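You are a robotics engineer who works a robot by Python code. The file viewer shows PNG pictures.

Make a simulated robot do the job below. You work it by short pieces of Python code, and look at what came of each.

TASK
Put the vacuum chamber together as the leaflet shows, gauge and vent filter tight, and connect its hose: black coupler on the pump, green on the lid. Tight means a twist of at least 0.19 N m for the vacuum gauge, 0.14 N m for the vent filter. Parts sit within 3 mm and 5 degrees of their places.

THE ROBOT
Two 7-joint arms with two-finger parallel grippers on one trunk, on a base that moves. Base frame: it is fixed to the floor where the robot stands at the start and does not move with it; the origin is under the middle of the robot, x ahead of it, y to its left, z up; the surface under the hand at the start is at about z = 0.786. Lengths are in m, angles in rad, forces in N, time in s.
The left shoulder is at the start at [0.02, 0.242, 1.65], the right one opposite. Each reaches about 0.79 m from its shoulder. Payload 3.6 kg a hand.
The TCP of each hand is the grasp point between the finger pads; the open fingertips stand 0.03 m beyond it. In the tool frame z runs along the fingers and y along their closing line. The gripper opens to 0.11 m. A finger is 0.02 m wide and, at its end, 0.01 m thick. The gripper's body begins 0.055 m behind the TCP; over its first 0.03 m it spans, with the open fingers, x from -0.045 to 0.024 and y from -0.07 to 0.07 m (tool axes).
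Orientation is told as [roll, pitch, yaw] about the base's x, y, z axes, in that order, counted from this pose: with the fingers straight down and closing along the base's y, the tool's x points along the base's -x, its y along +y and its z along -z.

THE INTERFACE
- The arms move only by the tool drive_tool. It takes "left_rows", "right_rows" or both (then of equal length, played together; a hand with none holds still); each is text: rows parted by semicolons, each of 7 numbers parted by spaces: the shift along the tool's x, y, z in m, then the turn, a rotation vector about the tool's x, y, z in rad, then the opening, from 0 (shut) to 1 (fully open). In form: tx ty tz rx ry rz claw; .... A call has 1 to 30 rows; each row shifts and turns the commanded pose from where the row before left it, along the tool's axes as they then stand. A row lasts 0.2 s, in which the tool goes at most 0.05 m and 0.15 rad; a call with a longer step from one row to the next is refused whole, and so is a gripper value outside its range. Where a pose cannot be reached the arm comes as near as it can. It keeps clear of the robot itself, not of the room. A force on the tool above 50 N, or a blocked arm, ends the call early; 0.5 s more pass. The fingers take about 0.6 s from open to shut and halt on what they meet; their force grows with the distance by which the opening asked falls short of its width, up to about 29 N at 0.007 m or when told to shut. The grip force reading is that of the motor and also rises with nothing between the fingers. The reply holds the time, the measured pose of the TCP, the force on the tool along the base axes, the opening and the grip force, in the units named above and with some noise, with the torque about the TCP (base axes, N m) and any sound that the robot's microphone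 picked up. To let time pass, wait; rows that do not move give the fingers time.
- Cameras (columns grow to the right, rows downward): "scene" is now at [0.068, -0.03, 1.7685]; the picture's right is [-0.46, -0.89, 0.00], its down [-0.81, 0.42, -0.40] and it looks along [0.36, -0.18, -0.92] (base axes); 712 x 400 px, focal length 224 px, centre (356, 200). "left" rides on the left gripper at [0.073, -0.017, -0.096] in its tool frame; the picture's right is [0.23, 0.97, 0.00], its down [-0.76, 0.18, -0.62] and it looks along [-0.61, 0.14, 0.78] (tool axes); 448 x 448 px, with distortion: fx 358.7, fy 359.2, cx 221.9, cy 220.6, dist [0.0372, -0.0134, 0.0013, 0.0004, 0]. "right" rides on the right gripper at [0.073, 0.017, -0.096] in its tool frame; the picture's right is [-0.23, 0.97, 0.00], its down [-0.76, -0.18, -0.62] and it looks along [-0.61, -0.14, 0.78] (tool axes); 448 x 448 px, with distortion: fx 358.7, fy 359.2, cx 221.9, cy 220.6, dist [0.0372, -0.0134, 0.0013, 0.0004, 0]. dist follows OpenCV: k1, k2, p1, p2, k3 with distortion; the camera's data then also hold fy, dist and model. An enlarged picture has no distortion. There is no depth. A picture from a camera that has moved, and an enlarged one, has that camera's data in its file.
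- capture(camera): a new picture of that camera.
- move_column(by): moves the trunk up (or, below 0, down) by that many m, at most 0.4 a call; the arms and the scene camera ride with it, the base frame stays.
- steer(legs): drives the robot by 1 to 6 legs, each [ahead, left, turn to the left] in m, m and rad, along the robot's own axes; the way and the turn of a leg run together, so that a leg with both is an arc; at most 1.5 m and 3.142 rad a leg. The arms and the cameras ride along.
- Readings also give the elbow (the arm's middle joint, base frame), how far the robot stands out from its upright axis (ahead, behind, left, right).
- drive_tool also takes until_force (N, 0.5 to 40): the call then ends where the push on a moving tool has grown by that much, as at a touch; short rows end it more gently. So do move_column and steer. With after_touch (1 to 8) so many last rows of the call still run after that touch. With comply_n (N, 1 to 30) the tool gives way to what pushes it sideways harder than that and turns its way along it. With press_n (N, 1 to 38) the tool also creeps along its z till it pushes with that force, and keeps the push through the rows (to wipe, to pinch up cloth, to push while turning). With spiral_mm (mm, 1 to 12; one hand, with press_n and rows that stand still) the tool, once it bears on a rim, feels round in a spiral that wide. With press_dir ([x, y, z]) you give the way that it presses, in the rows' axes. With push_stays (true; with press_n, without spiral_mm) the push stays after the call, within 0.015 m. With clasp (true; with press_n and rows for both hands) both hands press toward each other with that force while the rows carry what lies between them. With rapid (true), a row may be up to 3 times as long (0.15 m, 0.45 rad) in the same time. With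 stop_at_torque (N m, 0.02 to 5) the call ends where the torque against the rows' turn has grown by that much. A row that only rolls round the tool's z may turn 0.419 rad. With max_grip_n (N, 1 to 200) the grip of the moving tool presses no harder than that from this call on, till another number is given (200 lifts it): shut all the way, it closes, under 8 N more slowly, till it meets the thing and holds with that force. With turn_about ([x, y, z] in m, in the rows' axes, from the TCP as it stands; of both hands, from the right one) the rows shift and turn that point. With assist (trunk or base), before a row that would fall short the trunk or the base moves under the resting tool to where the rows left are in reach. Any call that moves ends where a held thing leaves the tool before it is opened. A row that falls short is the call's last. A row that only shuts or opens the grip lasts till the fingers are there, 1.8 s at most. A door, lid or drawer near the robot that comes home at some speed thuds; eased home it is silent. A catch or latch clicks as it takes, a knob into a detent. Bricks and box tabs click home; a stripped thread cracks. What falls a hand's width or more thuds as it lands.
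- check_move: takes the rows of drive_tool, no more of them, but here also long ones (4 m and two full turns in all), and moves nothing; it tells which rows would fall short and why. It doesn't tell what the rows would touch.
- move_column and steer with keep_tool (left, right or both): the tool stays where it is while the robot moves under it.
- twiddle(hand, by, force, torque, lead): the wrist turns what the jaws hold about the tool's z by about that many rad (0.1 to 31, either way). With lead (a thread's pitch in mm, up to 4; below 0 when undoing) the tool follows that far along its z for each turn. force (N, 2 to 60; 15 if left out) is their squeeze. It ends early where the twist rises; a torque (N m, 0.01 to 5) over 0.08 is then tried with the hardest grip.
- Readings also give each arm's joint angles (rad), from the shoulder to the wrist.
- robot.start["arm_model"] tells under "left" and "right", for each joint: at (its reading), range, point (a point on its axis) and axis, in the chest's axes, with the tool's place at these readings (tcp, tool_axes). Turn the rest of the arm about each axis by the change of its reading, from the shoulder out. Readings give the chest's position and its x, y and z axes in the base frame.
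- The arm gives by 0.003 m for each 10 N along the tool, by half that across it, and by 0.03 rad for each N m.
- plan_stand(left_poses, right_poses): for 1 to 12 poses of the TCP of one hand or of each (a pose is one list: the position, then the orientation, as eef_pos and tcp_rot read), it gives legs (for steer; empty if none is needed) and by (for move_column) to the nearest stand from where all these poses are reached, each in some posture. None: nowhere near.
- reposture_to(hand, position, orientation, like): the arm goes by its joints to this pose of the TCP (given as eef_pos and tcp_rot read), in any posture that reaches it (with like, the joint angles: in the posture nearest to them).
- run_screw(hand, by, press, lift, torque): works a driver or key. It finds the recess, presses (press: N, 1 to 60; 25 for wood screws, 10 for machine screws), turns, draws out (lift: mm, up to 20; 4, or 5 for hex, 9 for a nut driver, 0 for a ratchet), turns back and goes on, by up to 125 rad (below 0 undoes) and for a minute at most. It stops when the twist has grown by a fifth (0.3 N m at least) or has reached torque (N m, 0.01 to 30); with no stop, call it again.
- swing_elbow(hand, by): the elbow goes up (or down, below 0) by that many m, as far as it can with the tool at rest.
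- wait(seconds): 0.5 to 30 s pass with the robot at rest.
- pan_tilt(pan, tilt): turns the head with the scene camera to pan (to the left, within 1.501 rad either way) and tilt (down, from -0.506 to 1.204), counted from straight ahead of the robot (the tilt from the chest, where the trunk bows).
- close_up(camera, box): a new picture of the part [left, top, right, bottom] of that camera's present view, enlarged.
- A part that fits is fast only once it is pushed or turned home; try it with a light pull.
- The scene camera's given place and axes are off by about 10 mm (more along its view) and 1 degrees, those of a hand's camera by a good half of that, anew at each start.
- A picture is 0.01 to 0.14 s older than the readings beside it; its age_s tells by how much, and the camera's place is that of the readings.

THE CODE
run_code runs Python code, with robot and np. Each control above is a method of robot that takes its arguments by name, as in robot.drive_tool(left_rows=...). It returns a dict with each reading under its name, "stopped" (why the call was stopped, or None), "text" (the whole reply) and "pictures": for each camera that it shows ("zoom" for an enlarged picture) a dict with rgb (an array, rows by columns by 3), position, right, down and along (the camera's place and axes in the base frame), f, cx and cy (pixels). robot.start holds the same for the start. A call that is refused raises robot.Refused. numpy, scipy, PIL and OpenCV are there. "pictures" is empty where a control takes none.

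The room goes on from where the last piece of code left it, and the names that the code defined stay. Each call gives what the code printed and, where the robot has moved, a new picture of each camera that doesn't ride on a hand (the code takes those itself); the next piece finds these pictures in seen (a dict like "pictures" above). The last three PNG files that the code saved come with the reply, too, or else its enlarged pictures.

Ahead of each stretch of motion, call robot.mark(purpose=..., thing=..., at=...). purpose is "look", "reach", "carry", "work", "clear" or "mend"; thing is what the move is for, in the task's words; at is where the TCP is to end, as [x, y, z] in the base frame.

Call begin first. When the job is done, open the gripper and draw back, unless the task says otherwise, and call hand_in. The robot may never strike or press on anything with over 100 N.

Request:
begin()

```text
The code runs in /workdir/runs/start0.
t: 0.0
left_eef_pos: [0.3454, 0.0469, 1.192]
left_tcp_rot: [0.0, 0.0, 0.001]
left_contact_force: [-1.0, 0.1, 0.6]
left_ft_torque: [-0.02, -0.03, 0.0]
left_finger_gap: 0.1101
left_gripper_force: 0.1
left_joint angles: [0.183, -0.086, -0.55, 1.583, 0.822, -2.234, 1.36]
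left_elbow: [0.1018, 0.2015, 1.3504]
right_eef_pos: [0.3358, -0.3365, 1.1407]
right_tcp_rot: [0.0, 0.002, 0.001]
right_contact_force: [0.3, 0.2, 0.4]
right_ft_torque: [0.05, 0.01, -0.01]
right_finger_gap: 0.1101
right_gripper_force: 0.1
right_joint angles: [-0.009, 0.351, -0.063, 1.609, 0.972, -1.923, 0.695]
right_elbow: [0.0469, -0.3457, 1.359]
trunk travel left (down, up): [-0.763, 0.0]
robot x, y, heading: [-0.0023, -0.0012, 0.001]
stands out: [0.397, 0.27, 0.299, 0.408]
chest position: [-0.0005, -0.0001, 1.6498]
chest axes: [[1.0, 0.0, 0.0008], [0.0, 1.0, 0.0001], [-0.0008, -0.0001, 1.0]]
head pan, tilt: [-0.473, 1.157]
at 0 s; pictures: scene
```

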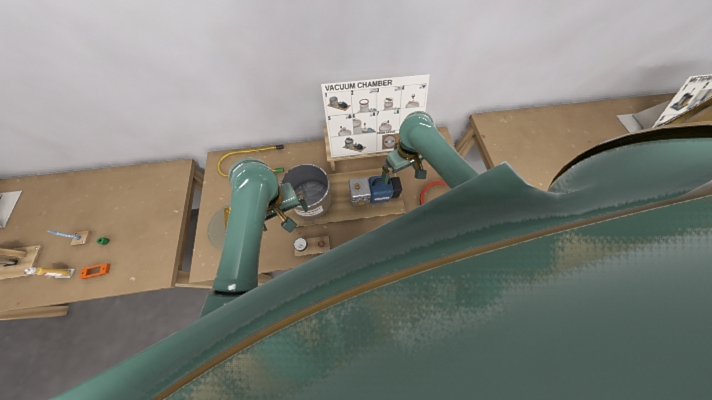

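```python
import numpy as np
from PIL import Image
print(robot.start.keys())
print(robot.start['arm_model'])
r=robot.close_up(camera='scene',box=[315,65,440,165])
print(r['text'])
z=r['pictures']['zoom']
print({k:v for k,v in z.items() if k!='rgb'}, z['rgb'].shape)
Image.fromarray(z['rgb']).save('leaf.png')
r=robot.close_up(camera='scene',box=[190,130,350,290])
Image.fromarray(r['pictures']['zoom']['rgb']).save('b1.png')
r=robot.close_up(camera='scene',box=[310,130,470,290])
Image.fromarray(r['pictures']['zoom']['rgb']).save('b2.png')
```

```text
dict_keys(['stopped', 'text', 't', 'left_eef_pos', 'left_tcp_rot', 'left_contact_force', 'left_ft_torque', 'left_finger_gap', 'left_gripper_force', 'left_joint angles', 'left_elbow', 'right_eef_pos', 'right_tcp_rot', 'right_contact_force', 'right_ft_torque', 'right_finger_gap', 'right_gripper_force', 'right_joint angles', 'right_elbow', 'trunk travel left (down, up)', 'robot x, y, heading', 'stands out', 'chest position', 'chest axes', 'head pan, tilt', 'pictures', 'arm_model'])
{'left': {'at': [0.18309, -0.0857, -0.54978, 1.58266, 0.82292, -2.23472, 1.35891], 'range': [[-1.15192, 2.96706], [-0.40143, 2.56563], [-2.56563, 2.56563], [0.03491, 2.51327], [-2.86234, 2.86234], [-2.86234, 2.86234], [-3.00197, 3.00197]], 'point': [[0.0196, 0.1739, 0.0002], [0.0196, 0.2419, 0.0002], [0.0366, 0.2339, -0.0915], [0.1005, 0.2, -0.2996], [0.1824, 0.1494, -0.3086], [0.3445, 0.0477, -0.2672], [0.3445, 0.0477, -0.3222]], 'axis': [[0.0, -1.0, 0.0001], [0.9832, 0.0, 0.1824], [-0.1817, 0.0858, 0.9796], [-0.5271, -0.8495, -0.0234], [-0.8279, 0.5196, -0.2113], [-0.8462, -0.182, 0.5009], [0.0008, 0.0, 1.0]], 'slides': [False, False, False, False, False, False, False], 'tcp': [0.3444, 0.0477, -0.4572], 'tool_axes': [[-1.0, 0.0, 0.0008], [0.0, 1.0, 0.0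], [-0.0008, 0.0, -1.0]]}, 'right': {'at': [-0.00838, 0.35081, -0.06248, 1.61007, 0.97162, -1.92335, 0.69447], 'range': [[-1.15192, 2.96706], [-0.40143, 2.56563], [-2.56563, 2.56563], [0.03491, 2.51327], [-2.86234, 2.86234], [-2.86234, 2.86234], [-3.00197, 3.00197]], 'point': [[0.0196, -0.1735, 0.0003], [0.0196, -0.2415, 0.0003], [0.0189, -0.2737, -0.0876], [0.0463, -0.347, -0.2936], [0.1391, -0.3503, -0.3203], [0.3345, -0.3362, -0.3189], [0.3344, -0.3362, -0.3739]], 'axis': [[0.0, -1.0, 0.0001], [-1.0, 0.0, 0.0082], [-0.0077, -0.3437, -0.939], [0.0653, -0.9372, 0.3425], [0.9974, 0.0721, 0.0072], [0.5532, -0.6656, -0.5009], [-0.0016, -0.0002, -1.0]], 'slides': [False, False, False, False, False, False, False], 'tcp': [0.3342, -0.3362, -0.5089], 'tool_axes': [[-1.0, 0.0003, 0.0016], [0.0003, 1.0, -0.0002], [-0.0016, -0.0002, -1.0]]}}
4.00 times; it has an f, cx and cy of its own
{'position': array([ 0.068 , -0.03  ,  1.7685]), 'right': array([-0.4555, -0.8902,  0.    ]), 'down': array([-0.815 ,  0.417 , -0.4023]), 'along': array([ 0.3582, -0.1832, -0.9155]), 'f': 894.8, 'cx': 270.0, 'cy': 540.0, 'age_s': 0.045} (400, 712, 3)
at 0 s; pictures: leaf.png, b1.png, b2.png
```

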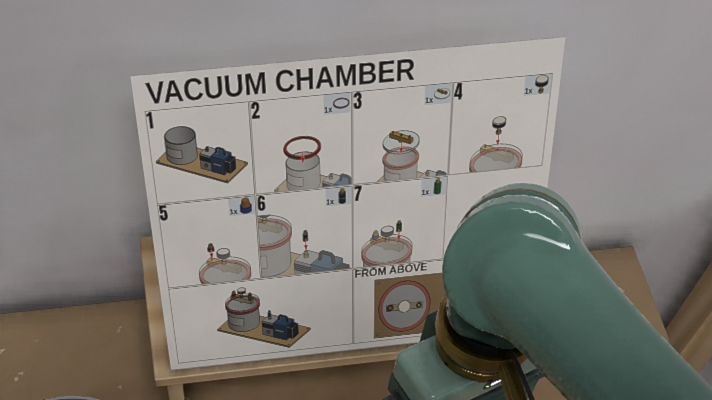

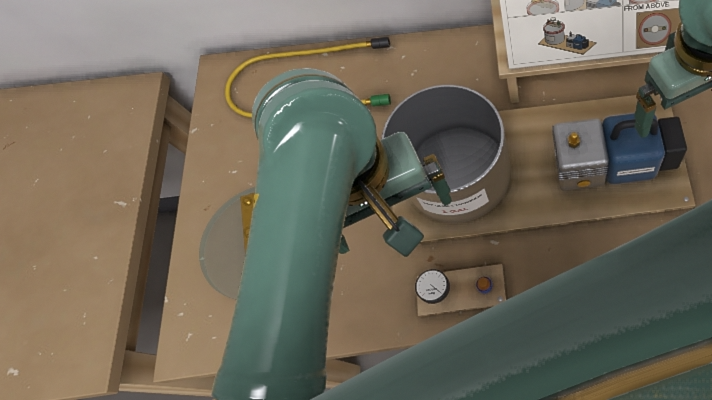

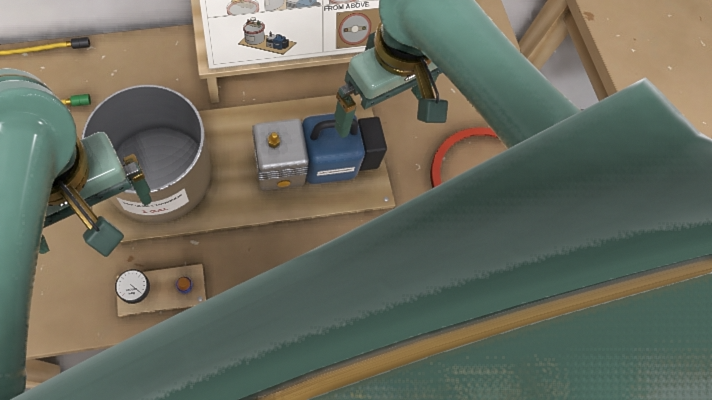

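```python
def save(p,name,scale=1):
    im=Image.fromarray(p['rgb'])
    if scale!=1: im=im.resize((int(im.width*scale),int(im.height*scale)),Image.LANCZOS)
    im.save(name)
def zoom(cam,box,name=None,scale=1):
    r=robot.close_up(camera=cam,box=list(box))
    p=r['pictures']['zoom']
    if name: save(p,name,scale)
    return p
zoom('scene',[320,80,380,120],'l1.png',2)
zoom('scene',[370,75,432,115],'l2.png',2)
zoom('scene',[325,108,410,158],'l3.png',2)
```

```text
at 0 s; pictures: l1.png, l2.png, l3.png
```

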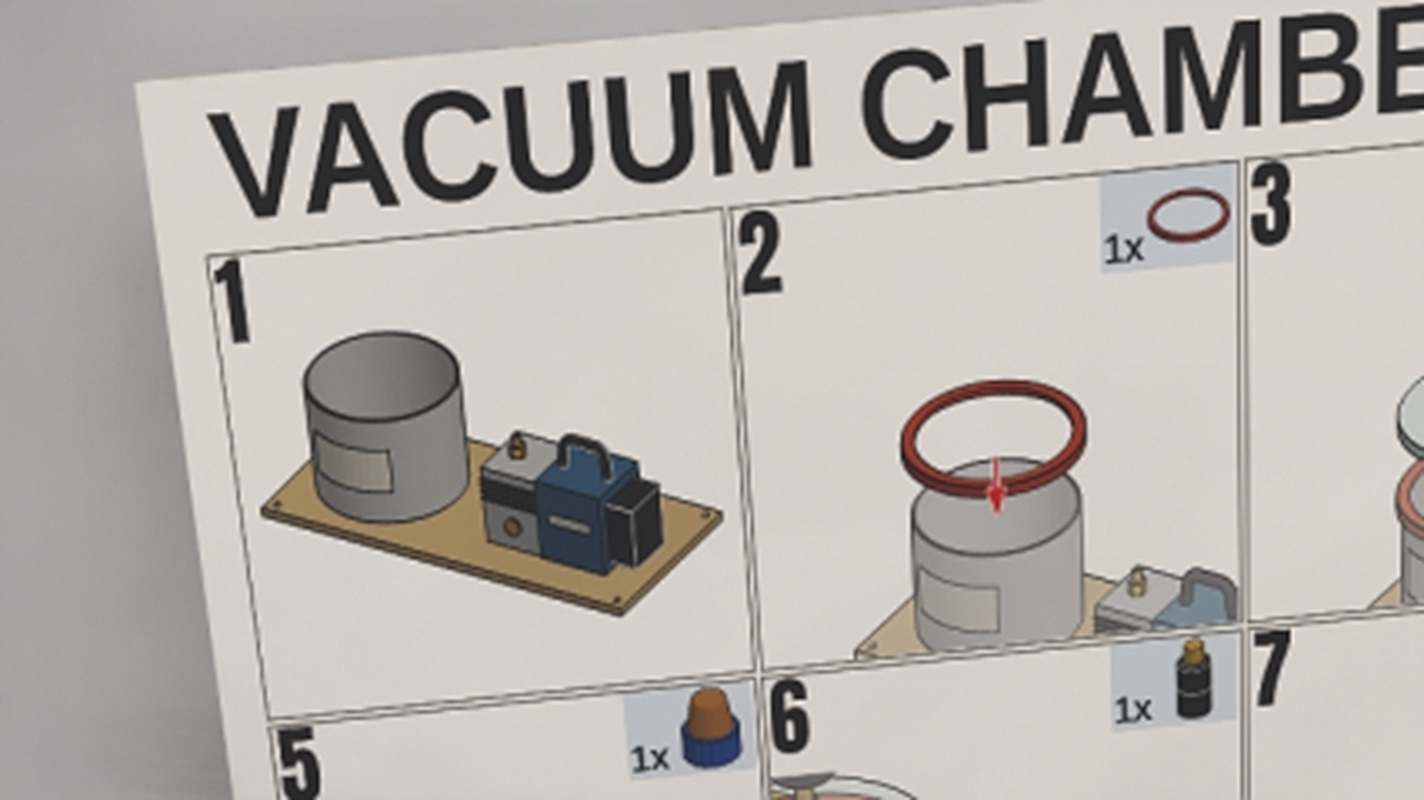

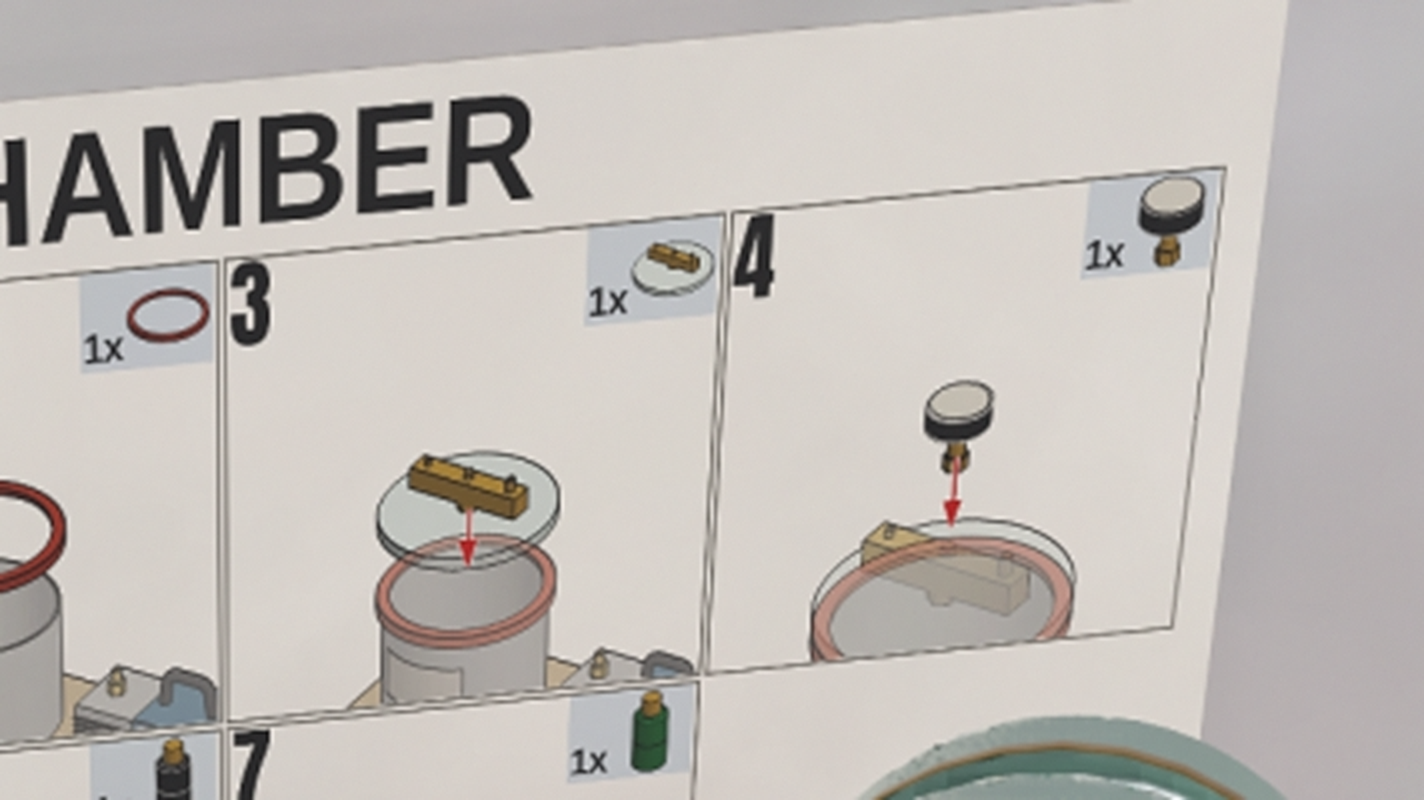

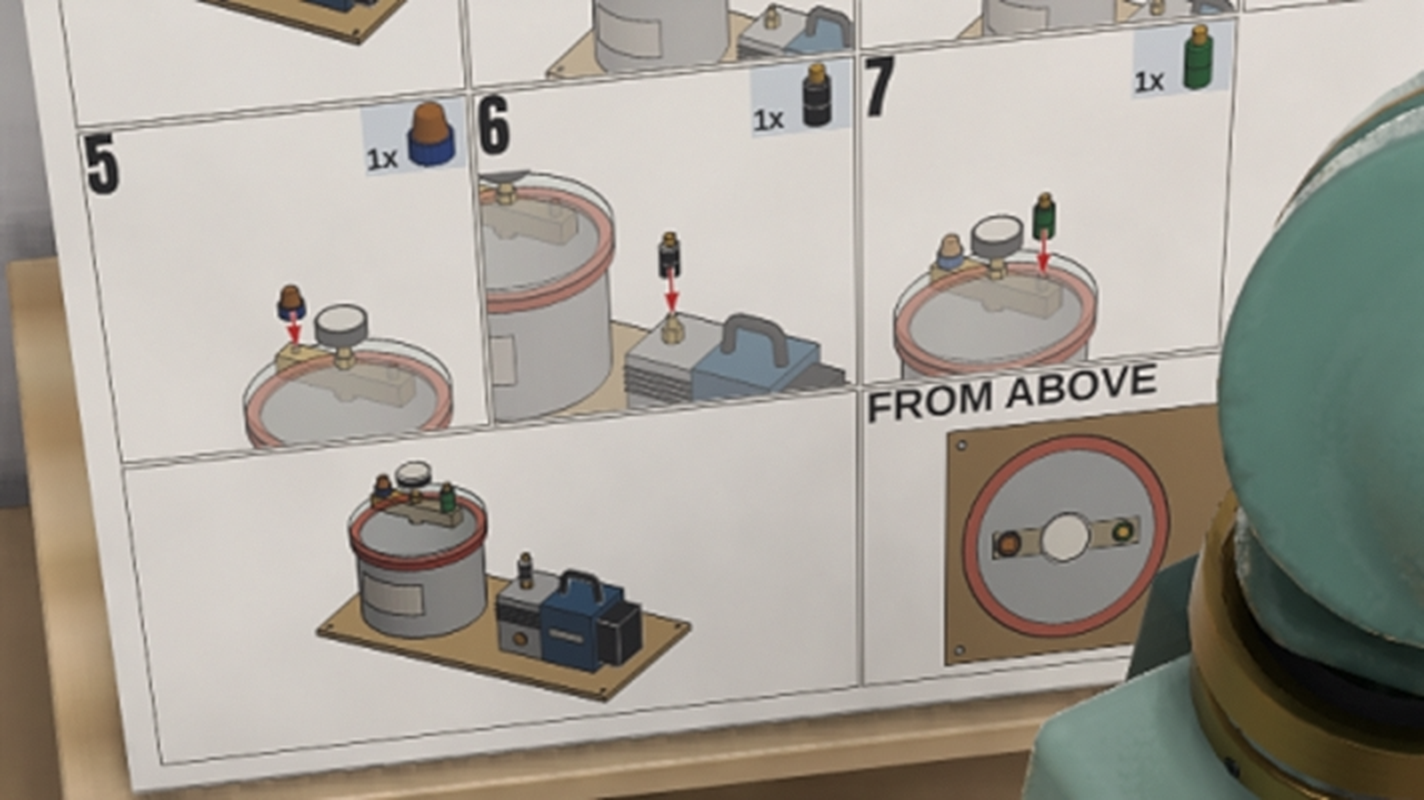

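```python
def cap(cam,name=None,scale=1):
    r=robot.capture(camera=cam)
    p=r['pictures'][cam]
    if name: save(p,name,scale)
    return p
L0=cap('left','L0.png',2); R0=cap('right','R0.png',2)
print({k:v for k,v in L0.items() if k!='rgb'})
print({k:v for k,v in R0.items() if k!='rgb'})
S0=cap('scene','S0.png',2)
```

```text
{'position': array([0.2728, 0.0309, 1.289 ]), 'right': array([-0.2279,  0.9736, -0.    ]), 'down': array([0.7616, 0.1782, 0.6231]), 'along': array([ 0.6067,  0.142 , -0.7822]), 'f': 358.7, 'cx': 221.9, 'cy': 220.6, 'fy': 359.2, 'dist': array([ 0.0372, -0.0134,  0.0013,  0.0004,  0.    ]), 'model': 'radial', 'age_s': 0.031}
{'position': array([ 0.2616, -0.3186,  1.236 ]), 'right': array([2.272e-01, 9.739e-01, 3.000e-04]), 'down': array([ 0.7622, -0.1781,  0.6223]), 'along': array([ 0.6061, -0.1411, -0.7827]), 'f': 358.7, 'cx': 221.9, 'cy': 220.6, 'fy': 359.2, 'dist': array([ 0.0372, -0.0134,  0.0013,  0.0004,  0.    ]), 'model': 'radial', 'age_s': 0.036}
at 0 s; pictures: L0.png, R0.png, S0.png
```

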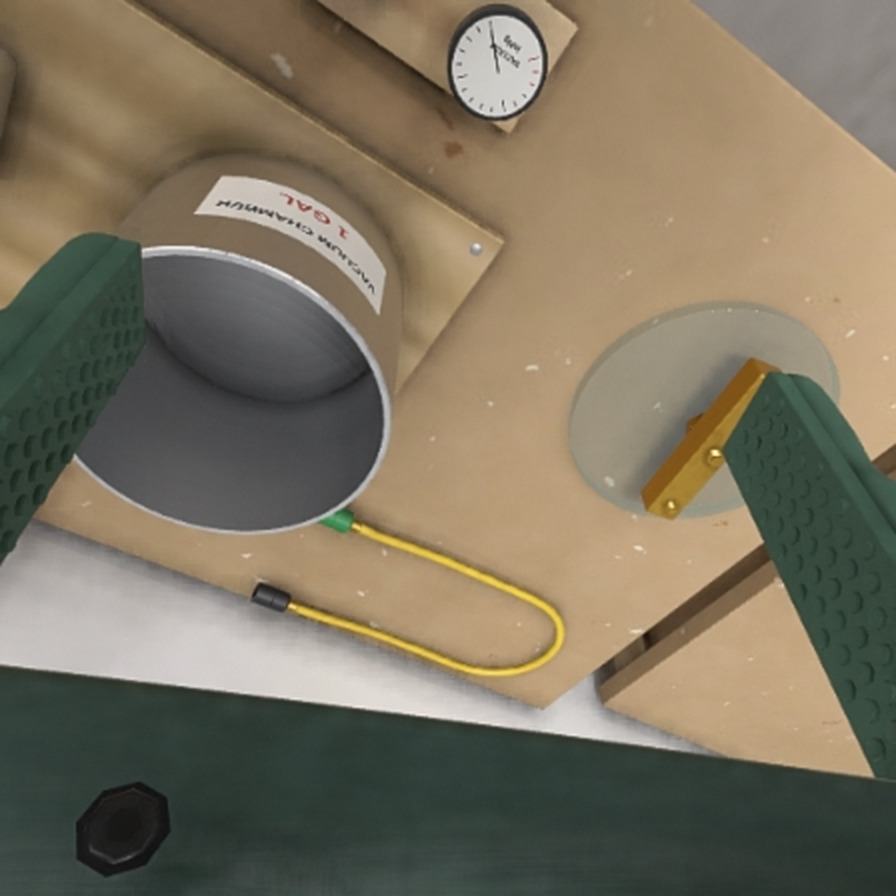

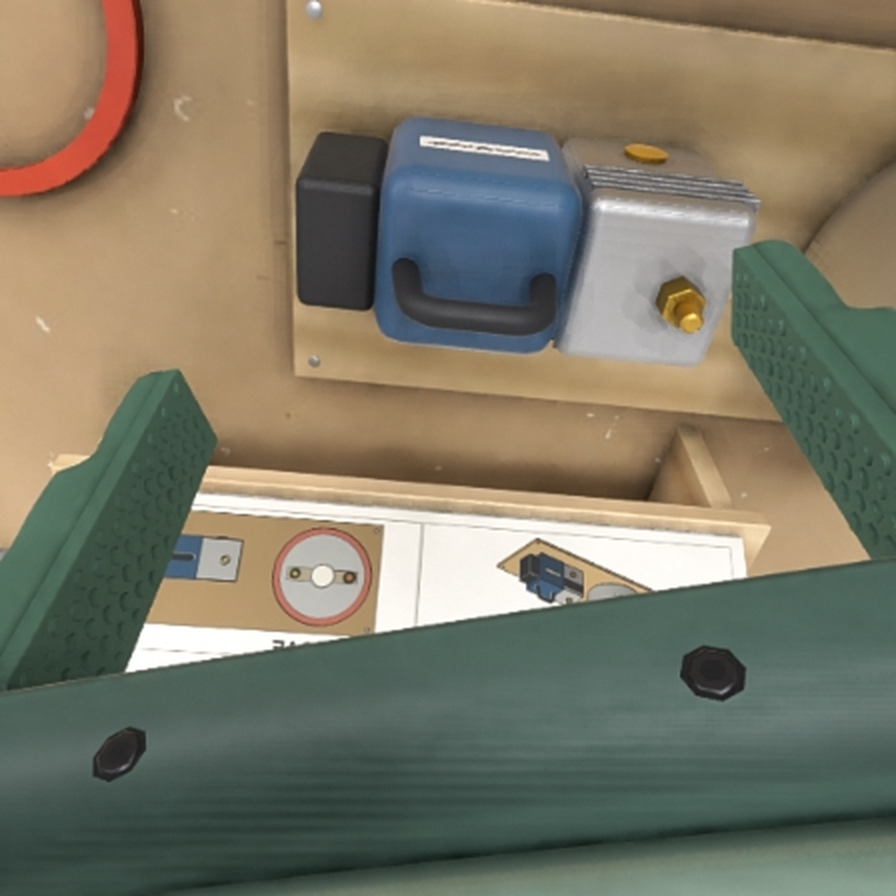

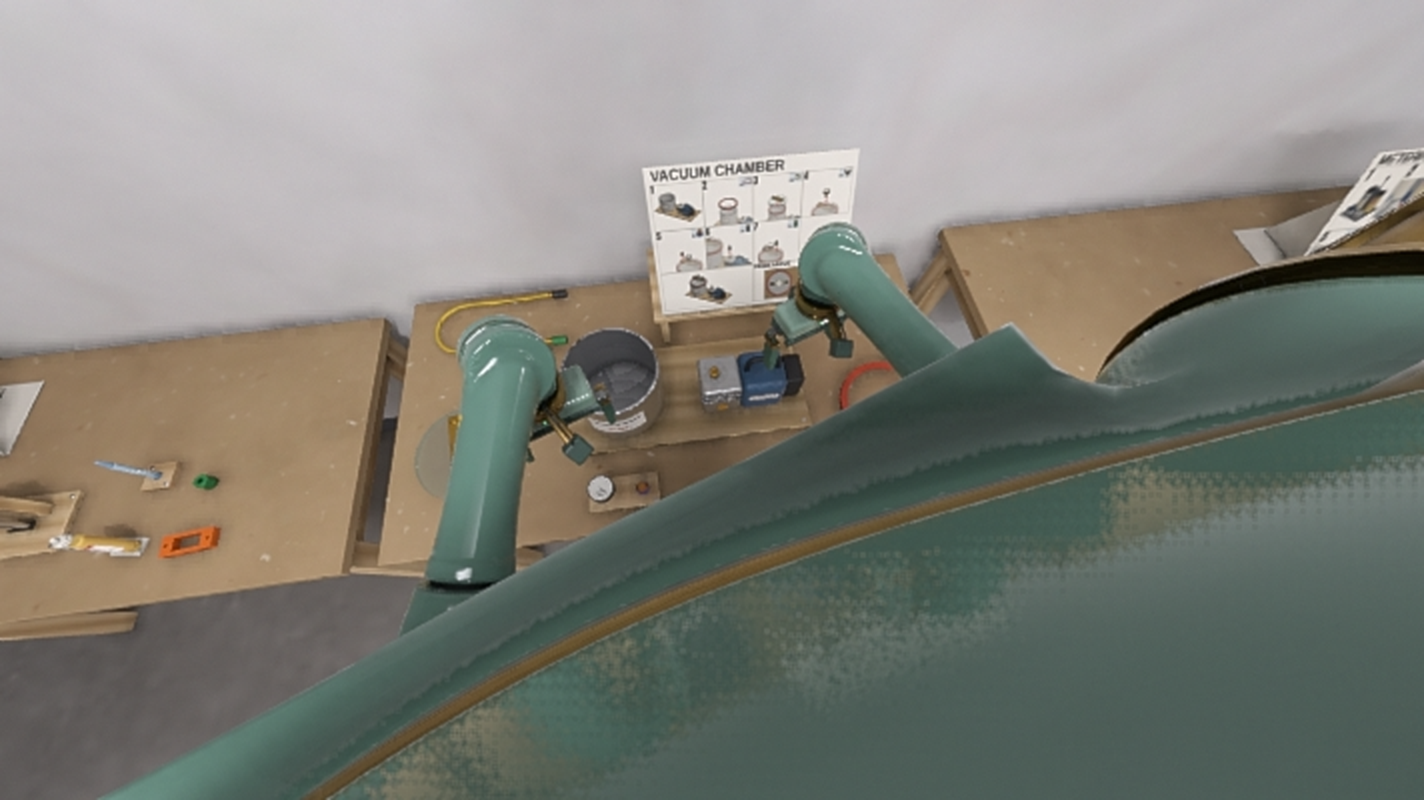

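```python
import cv2
from scipy.spatial.transform import Rotation as Rot
def ray(p,u,v):
    if p.get('dist') is not None:
        K=np.array([[p['f'],0,p['cx']],[0,p.get('fy',p['f']),p['cy']],[0,0,1]])
        xy=cv2.undistortPoints(np.array([[[u,v]]],float),K,np.array(p['dist'],float))[0,0]
    else:
        xy=np.array([(u-p['cx'])/p['f'],(v-p['cy'])/p.get('fy',p['f'])])
    d=np.array(p['along'])+xy[0]*np.array(p['right'])+xy[1]*np.array(p['down'])
    return np.array(p['position'],float),d/np.linalg.norm(d)
def onz(p,u,v,z):
    o,d=ray(p,u,v); return o+d*(z-o[2])/d[2]
def proj(p,P):
    P=np.atleast_2d(np.array(P,float))-np.array(p['position'])
    c=np.stack([P@np.array(p['right']),P@np.array(p['down']),P@np.array(p['along'])],1)
    x=c[:,0]/c[:,2]; y=c[:,1]/c[:,2]
    if p.get('dist') is not None:
        k1,k2,p1,p2,k3=p['dist']; r2=x*x+y*y; g=1+k1*r2+k2*r2*r2+k3*r2**3
        x,y=x*g+2*p1*x*y+p2*(r2+2*x*x), y*g+p1*(r2+2*y*y)+2*p2*x*y
    return np.stack([p['f']*x+p['cx'],p.get('fy',p['f'])*y+p['cy']],1)
def tri(obs):
    A=np.zeros((3,3)); b=np.zeros(3); rs=[]
    for p,u,v in obs:
        o,d=ray(p,u,v); M=np.eye(3)-np.outer(d,d); A+=M; b+=M@o; rs.append((o,M))
    X=np.linalg.solve(A,b)
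    return X,[float(np.linalg.norm(M@(X-o))) for o,M in rs]
np.set_printoptions(precision=4,suppress=True,linewidth=150)
Lz1=zoom('left',[275,140,425,290],'a.png',2)
Lz2=zoom('left',[110,210,300,400],'b.png',2)
Rz1=zoom('right',[60,230,210,380],'c.png',2)
print(Lz1['rgb'].shape, {k:v for k,v in Lz1.items() if k!='rgb'})
```

```text
(448, 448, 3) {'position': array([0.2728, 0.0309, 1.289 ]), 'right': array([-0.2279,  0.9736, -0.    ]), 'down': array([0.7616, 0.1782, 0.6231]), 'along': array([ 0.6067,  0.142 , -0.7822]), 'f': 1075.4, 'cx': -156.6, 'cy': 240.9, 'age_s': 0.031}
at 0 s; pictures: a.png, b.png, c.png
```

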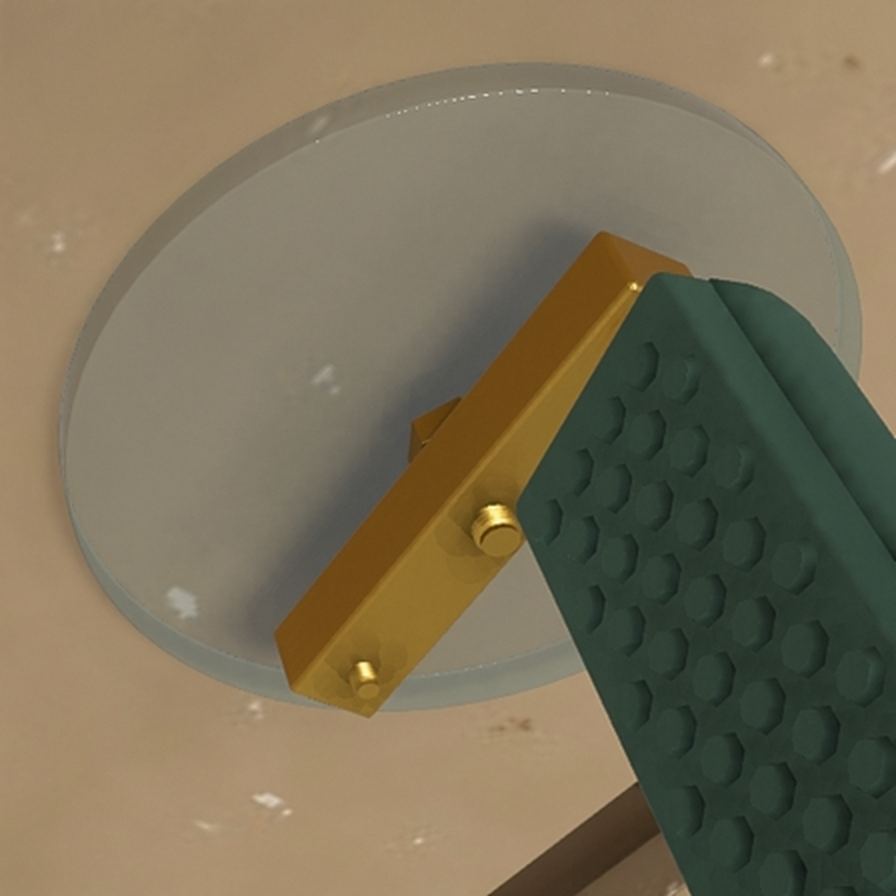

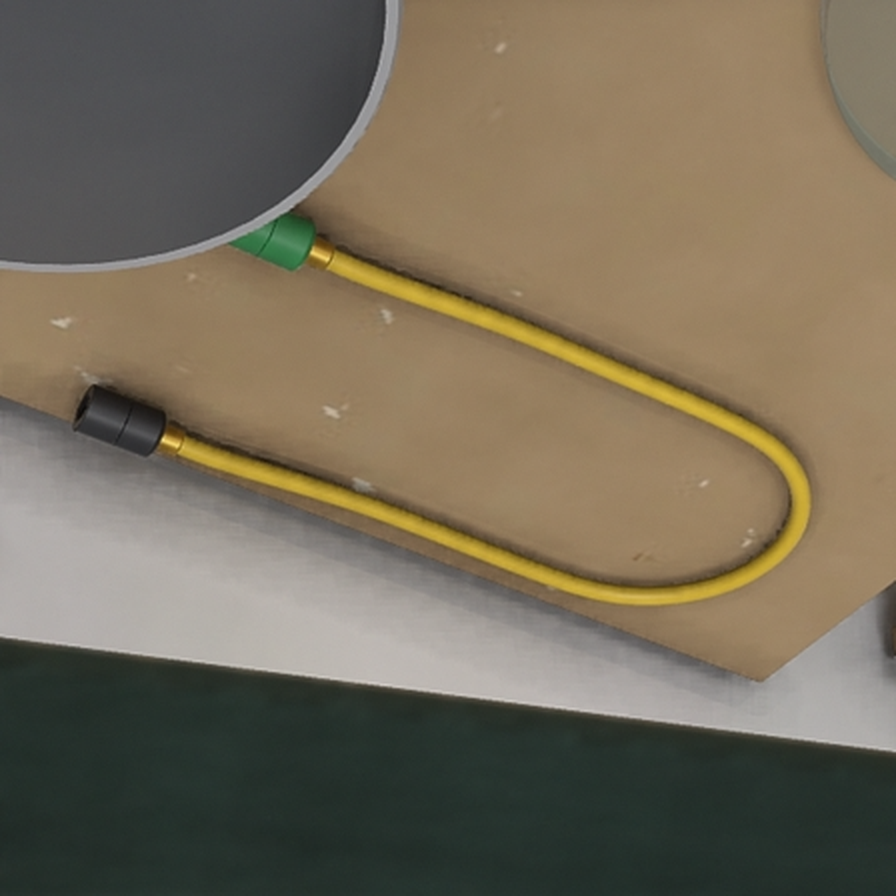

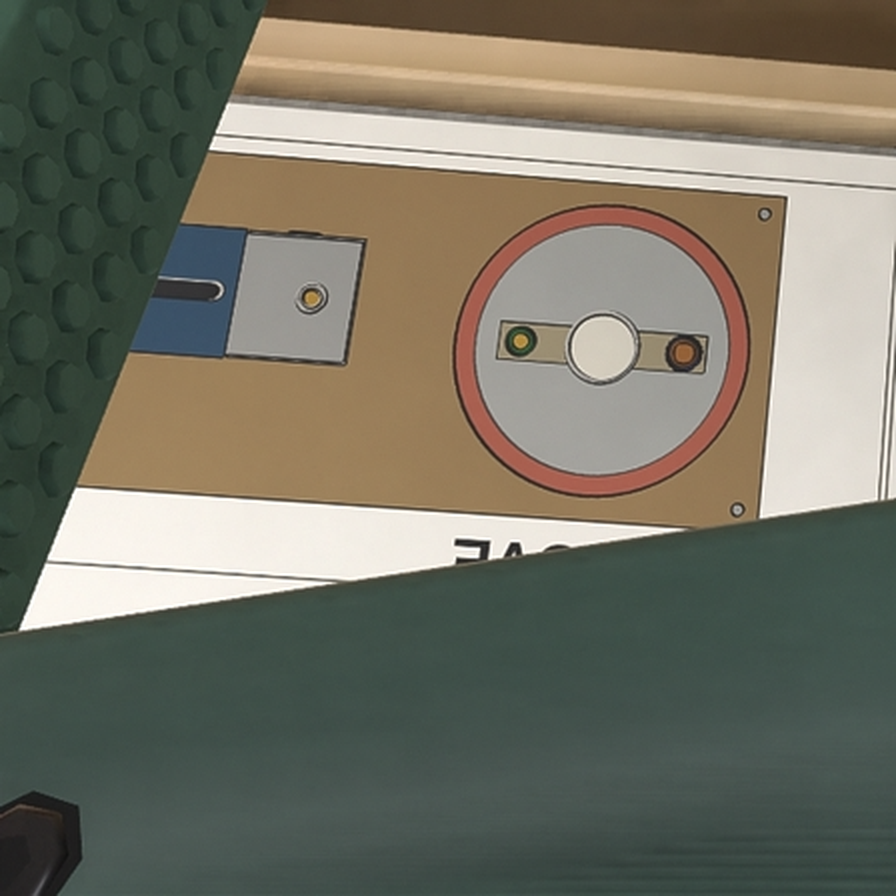

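```python
Sa=zoom('scene',[270,155,350,225],'a.png',2)
Sb=zoom('scene',[340,160,440,220],'b.png',2)
Sc=zoom('scene',[285,225,340,265],'c.png',2)
for p in (Sa,Sb,Sc): print(p['f'],p['cx'],p['cy'])
```

```text
1278.2 618.9 257.1
1491.3 129.3 266.7
2236.9 791.0 -250.0
at 0 s; pictures: a.png, b.png, c.png
```

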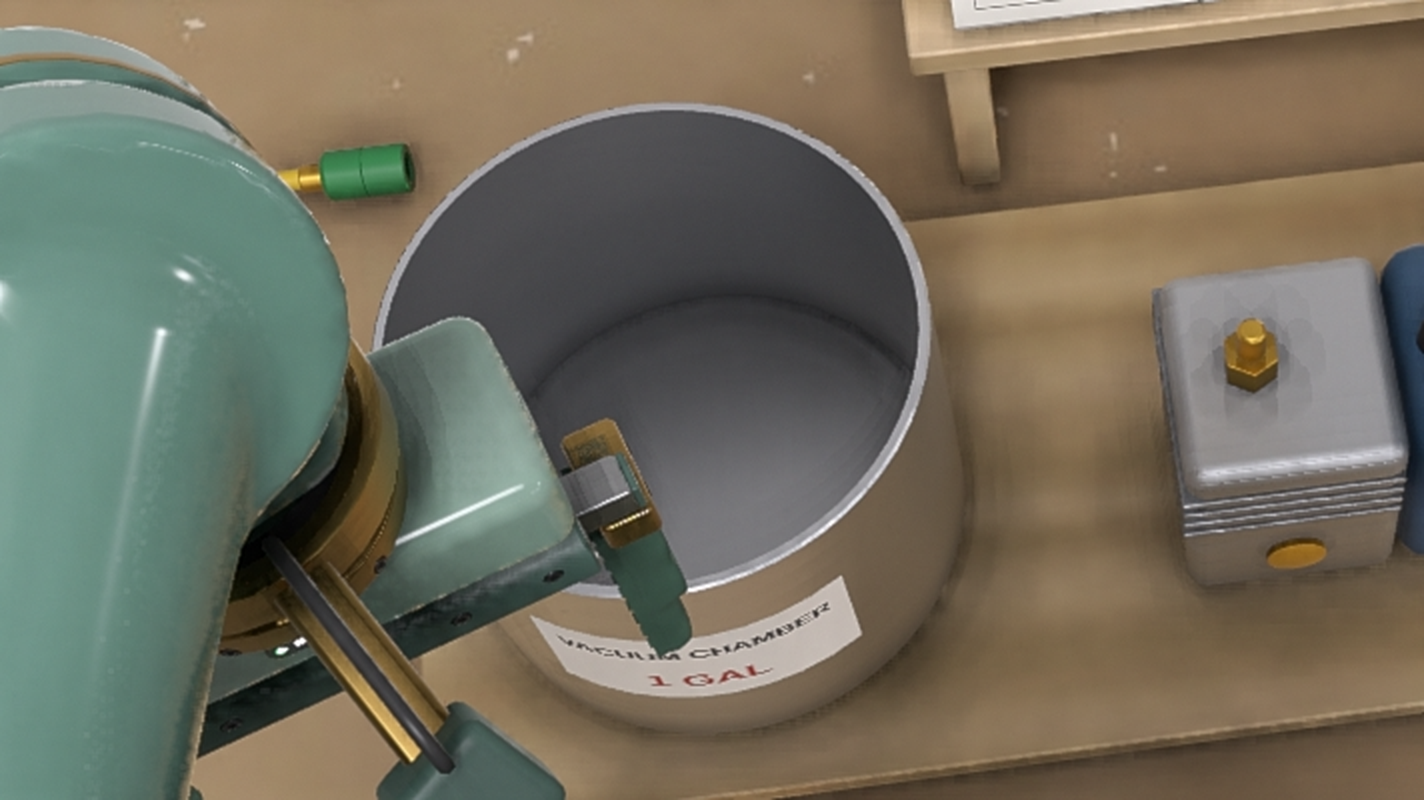

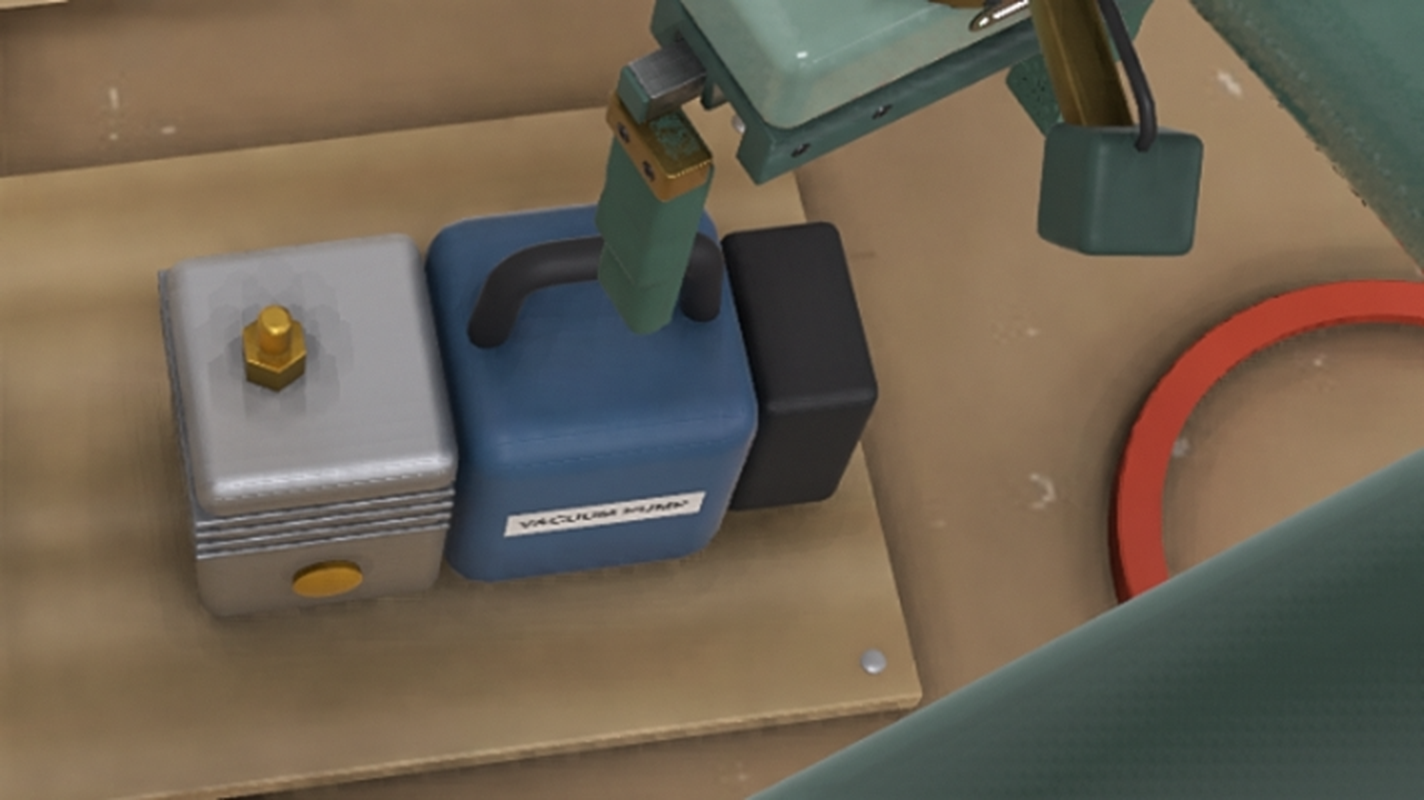

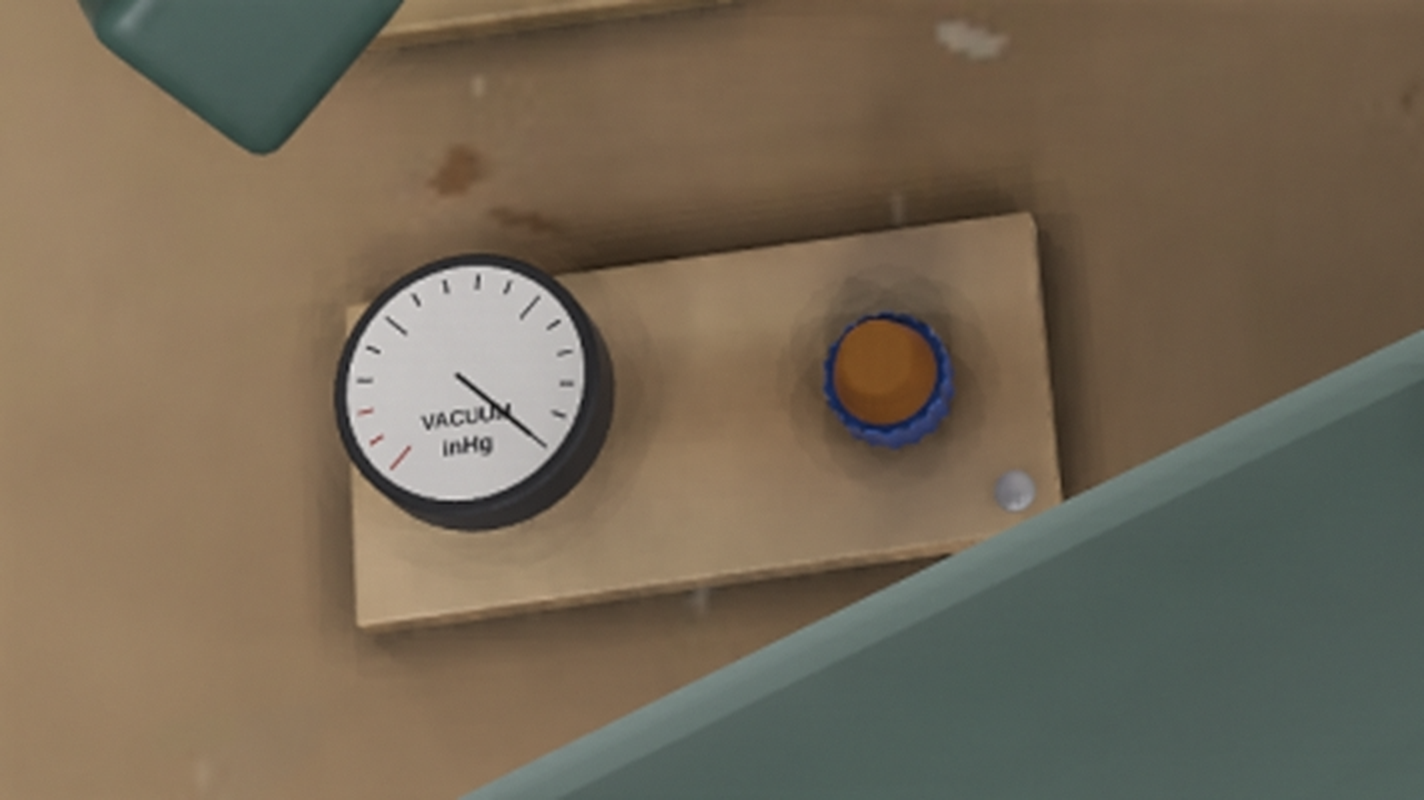

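```python
La=zoom('left',[150,0,300,150],'a.png',2)
Lb=zoom('left',[20,70,230,280],'b.png',2)
Rb=zoom('right',[270,60,400,190],'c.png',2)
```

```text
at 0 s; pictures: a.png, b.png, c.png
```

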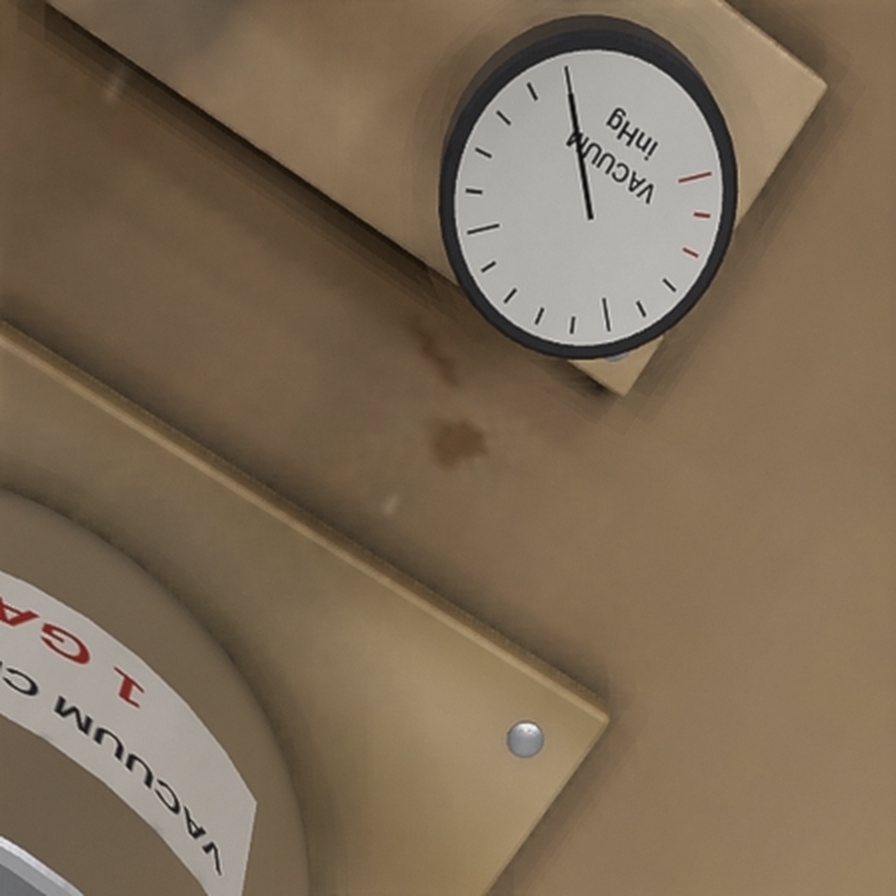

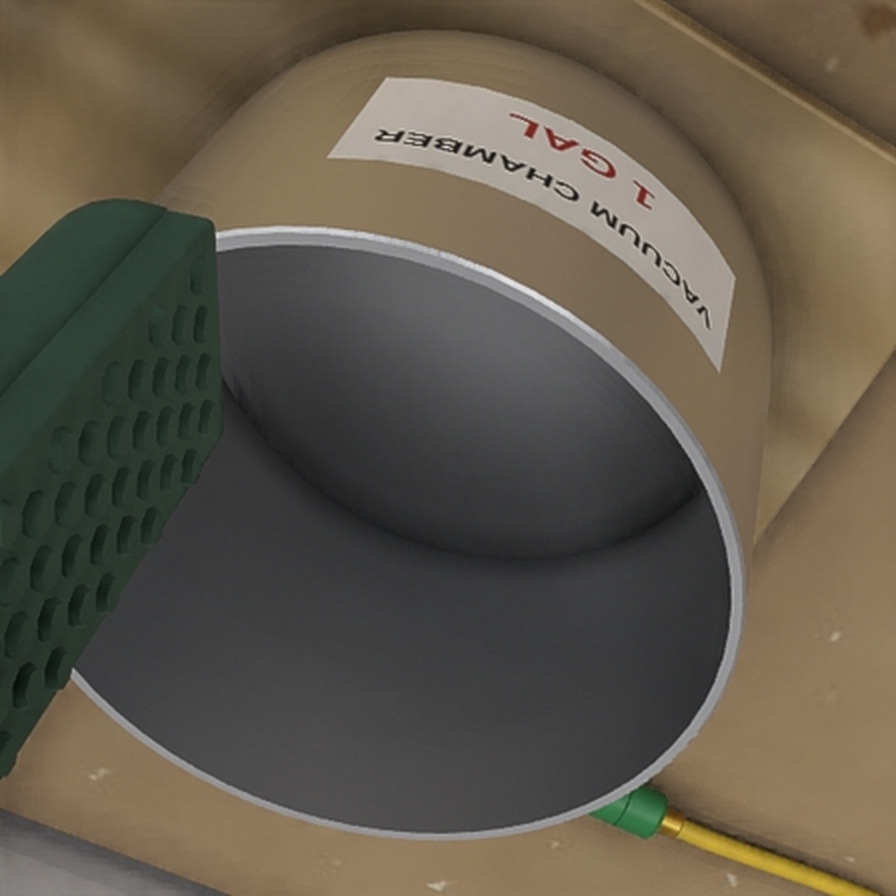

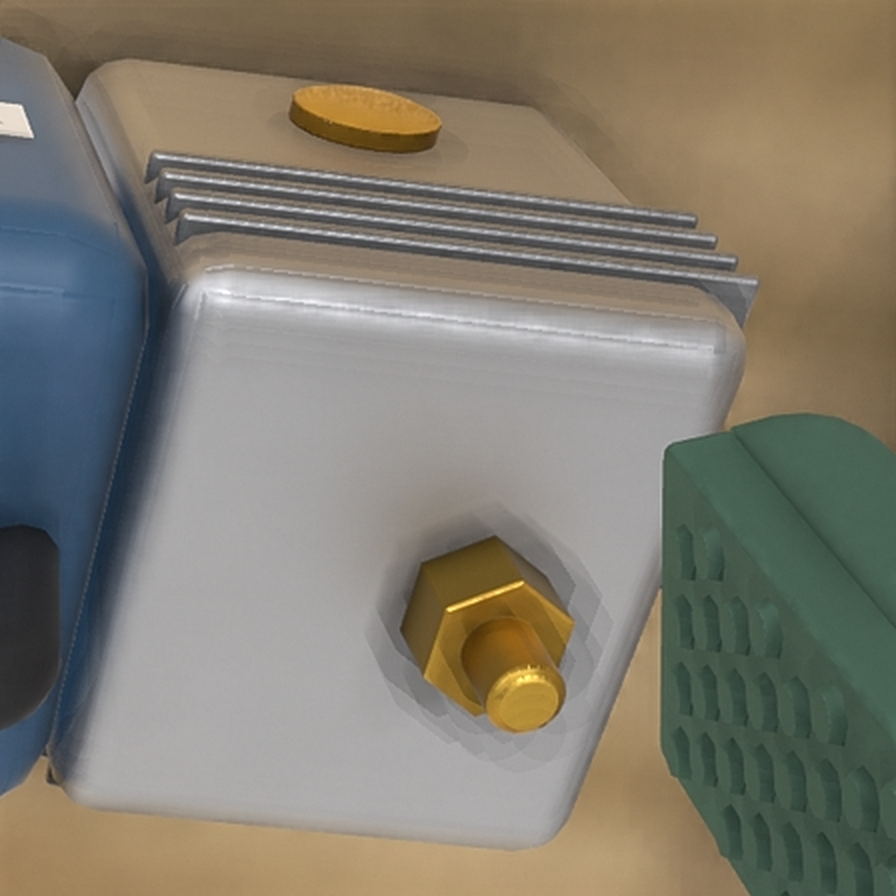

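```python
def T(*obs):
    X,e=tri([(p,u/2,v/2) for p,u,v in obs]); return X,np.round(e,4)
print('gauge c',T((La,590,217),(Sc,458,375)))
print('stain',T((La,457,443),(Sc,457,170)))
print('white',T((La,391,504),(Sc,479,86)))
print('block corner',T((La,827,87),(Sc,360,627)))
print('label tr',T((Lb,328,157),(Sa,843,577)))
print('label br',T((Lb,387,78),(Sa,862,635)))
print('nipple',T((Rb,525,703),(Sb,274,318)))
print('screw',T((R0,314,9),(Sb,873,661)))
print('spot',T((R0,182,105),(Sb,1043,490)))
print('spot2',T((R0,89,113),(Sb,1181,446)))
print('green end',T((Lb,683,826),(Sa,298,179)))
for nm,p,u,v,z in [('screwL',La,525,739,0.798),('cornerL',La,608,718,0.798),('screwR',R0,314,9,0.798),('screwRfar',R0,314,360,0.798),('cornerRfar',R0,296,376,0.798)]:
    print(nm,onz(p,u/2,v/2,z))
```

```text
gauge c (array([0.3473, 0.0777, 0.8822]), array([0.001, 0.001]))
stain (array([0.3975, 0.0663, 0.8521]), array([0.0006, 0.0006]))
white (array([0.4108, 0.0555, 0.8562]), array([0.0002, 0.0002]))
block corner (array([0.327 , 0.1232, 0.818 ]), array([0.001, 0.001]))
label tr (array([ 0.4396, -0.0624,  0.9246]), array([0.0009, 0.0009]))
label br (array([ 0.4383, -0.0612,  0.8709]), array([0.001, 0.001]))
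nipple (array([ 0.4648, -0.2387,  0.9177]), array([0.0012, 0.0012]))
screw (array([ 0.307 , -0.3981,  0.7885]), array([0.0028, 0.0028]))
spot (array([ 0.3318, -0.4815,  0.8042]), array([0.0029, 0.0029]))
spot2 (array([ 0.32  , -0.5239,  0.8244]), array([0.002, 0.002]))
green end (array([0.7873, 0.0697, 0.7868]), array([0.002, 0.002]))
screwL [0.4766 0.1022 0.798 ]
cornerL [0.4669 0.1202 0.798 ]
screwR [ 0.3039 -0.3981  0.798 ]
screwRfar [ 0.5075 -0.4711  0.798 ]
cornerRfar [ 0.5175 -0.4884  0.798 ]
at 0 s; pictures: none, as the robot has not moved
```

```python
def ortho(p,z,x0,x1,y0,y1,res=0.001,grid=0.1):
    xs=np.arange(x1,x0,-res); ys=np.arange(y1,y0,-res)
    X,Y=np.meshgrid(xs,ys,indexing='ij')
    P=np.stack([X.ravel(),Y.ravel(),np.full(X.size,z)],1)
    uv=proj(p,P).astype(np.float32)
    dep=(P-np.array(p['position']))@np.array(p['along'])
    uv[dep<0.01]=-1e4
    im=cv2.remap(p['rgb'],uv[:,0].reshape(X.shape),uv[:,1].reshape(X.shape),cv2.INTER_CUBIC)
    im=np.ascontiguousarray(im)
    if grid:
        for x in np.arange(np.ceil(x0/grid)*grid,x1,grid):
            r=int(round((x1-x)/res)); cv2.line(im,(0,r),(im.shape[1],r),(0,255,255),1); cv2.putText(im,'%.2f'%x,(2,r-2),0,0.4,(255,255,0),1)
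        for y in np.arange(np.ceil(y0/grid)*grid,y1,grid):
            c=int(round((y1-y)/res)); cv2.line(im,(c,0),(c,im.shape[0]),(0,255,255),1); cv2.putText(im,'%.2f'%y,(c+2,12),0,0.4,(255,255,0),1)
    return im
Sw=zoom('scene',[180,110,480,290])
Image.fromarray(ortho(Sw,0.786,0.05,1.1,-0.9,0.55,0.00125)).save('a.png')
Image.fromarray(ortho(L0,0.786,0.2,1.1,-0.3,0.55,0.001)).save('b.png')
Image.fromarray(ortho(R0,0.786,0.2,0.8,-0.8,0.0,0.001)).save('c.png')
```

```text
at 0 s; pictures: a.png, b.png, c.png
```

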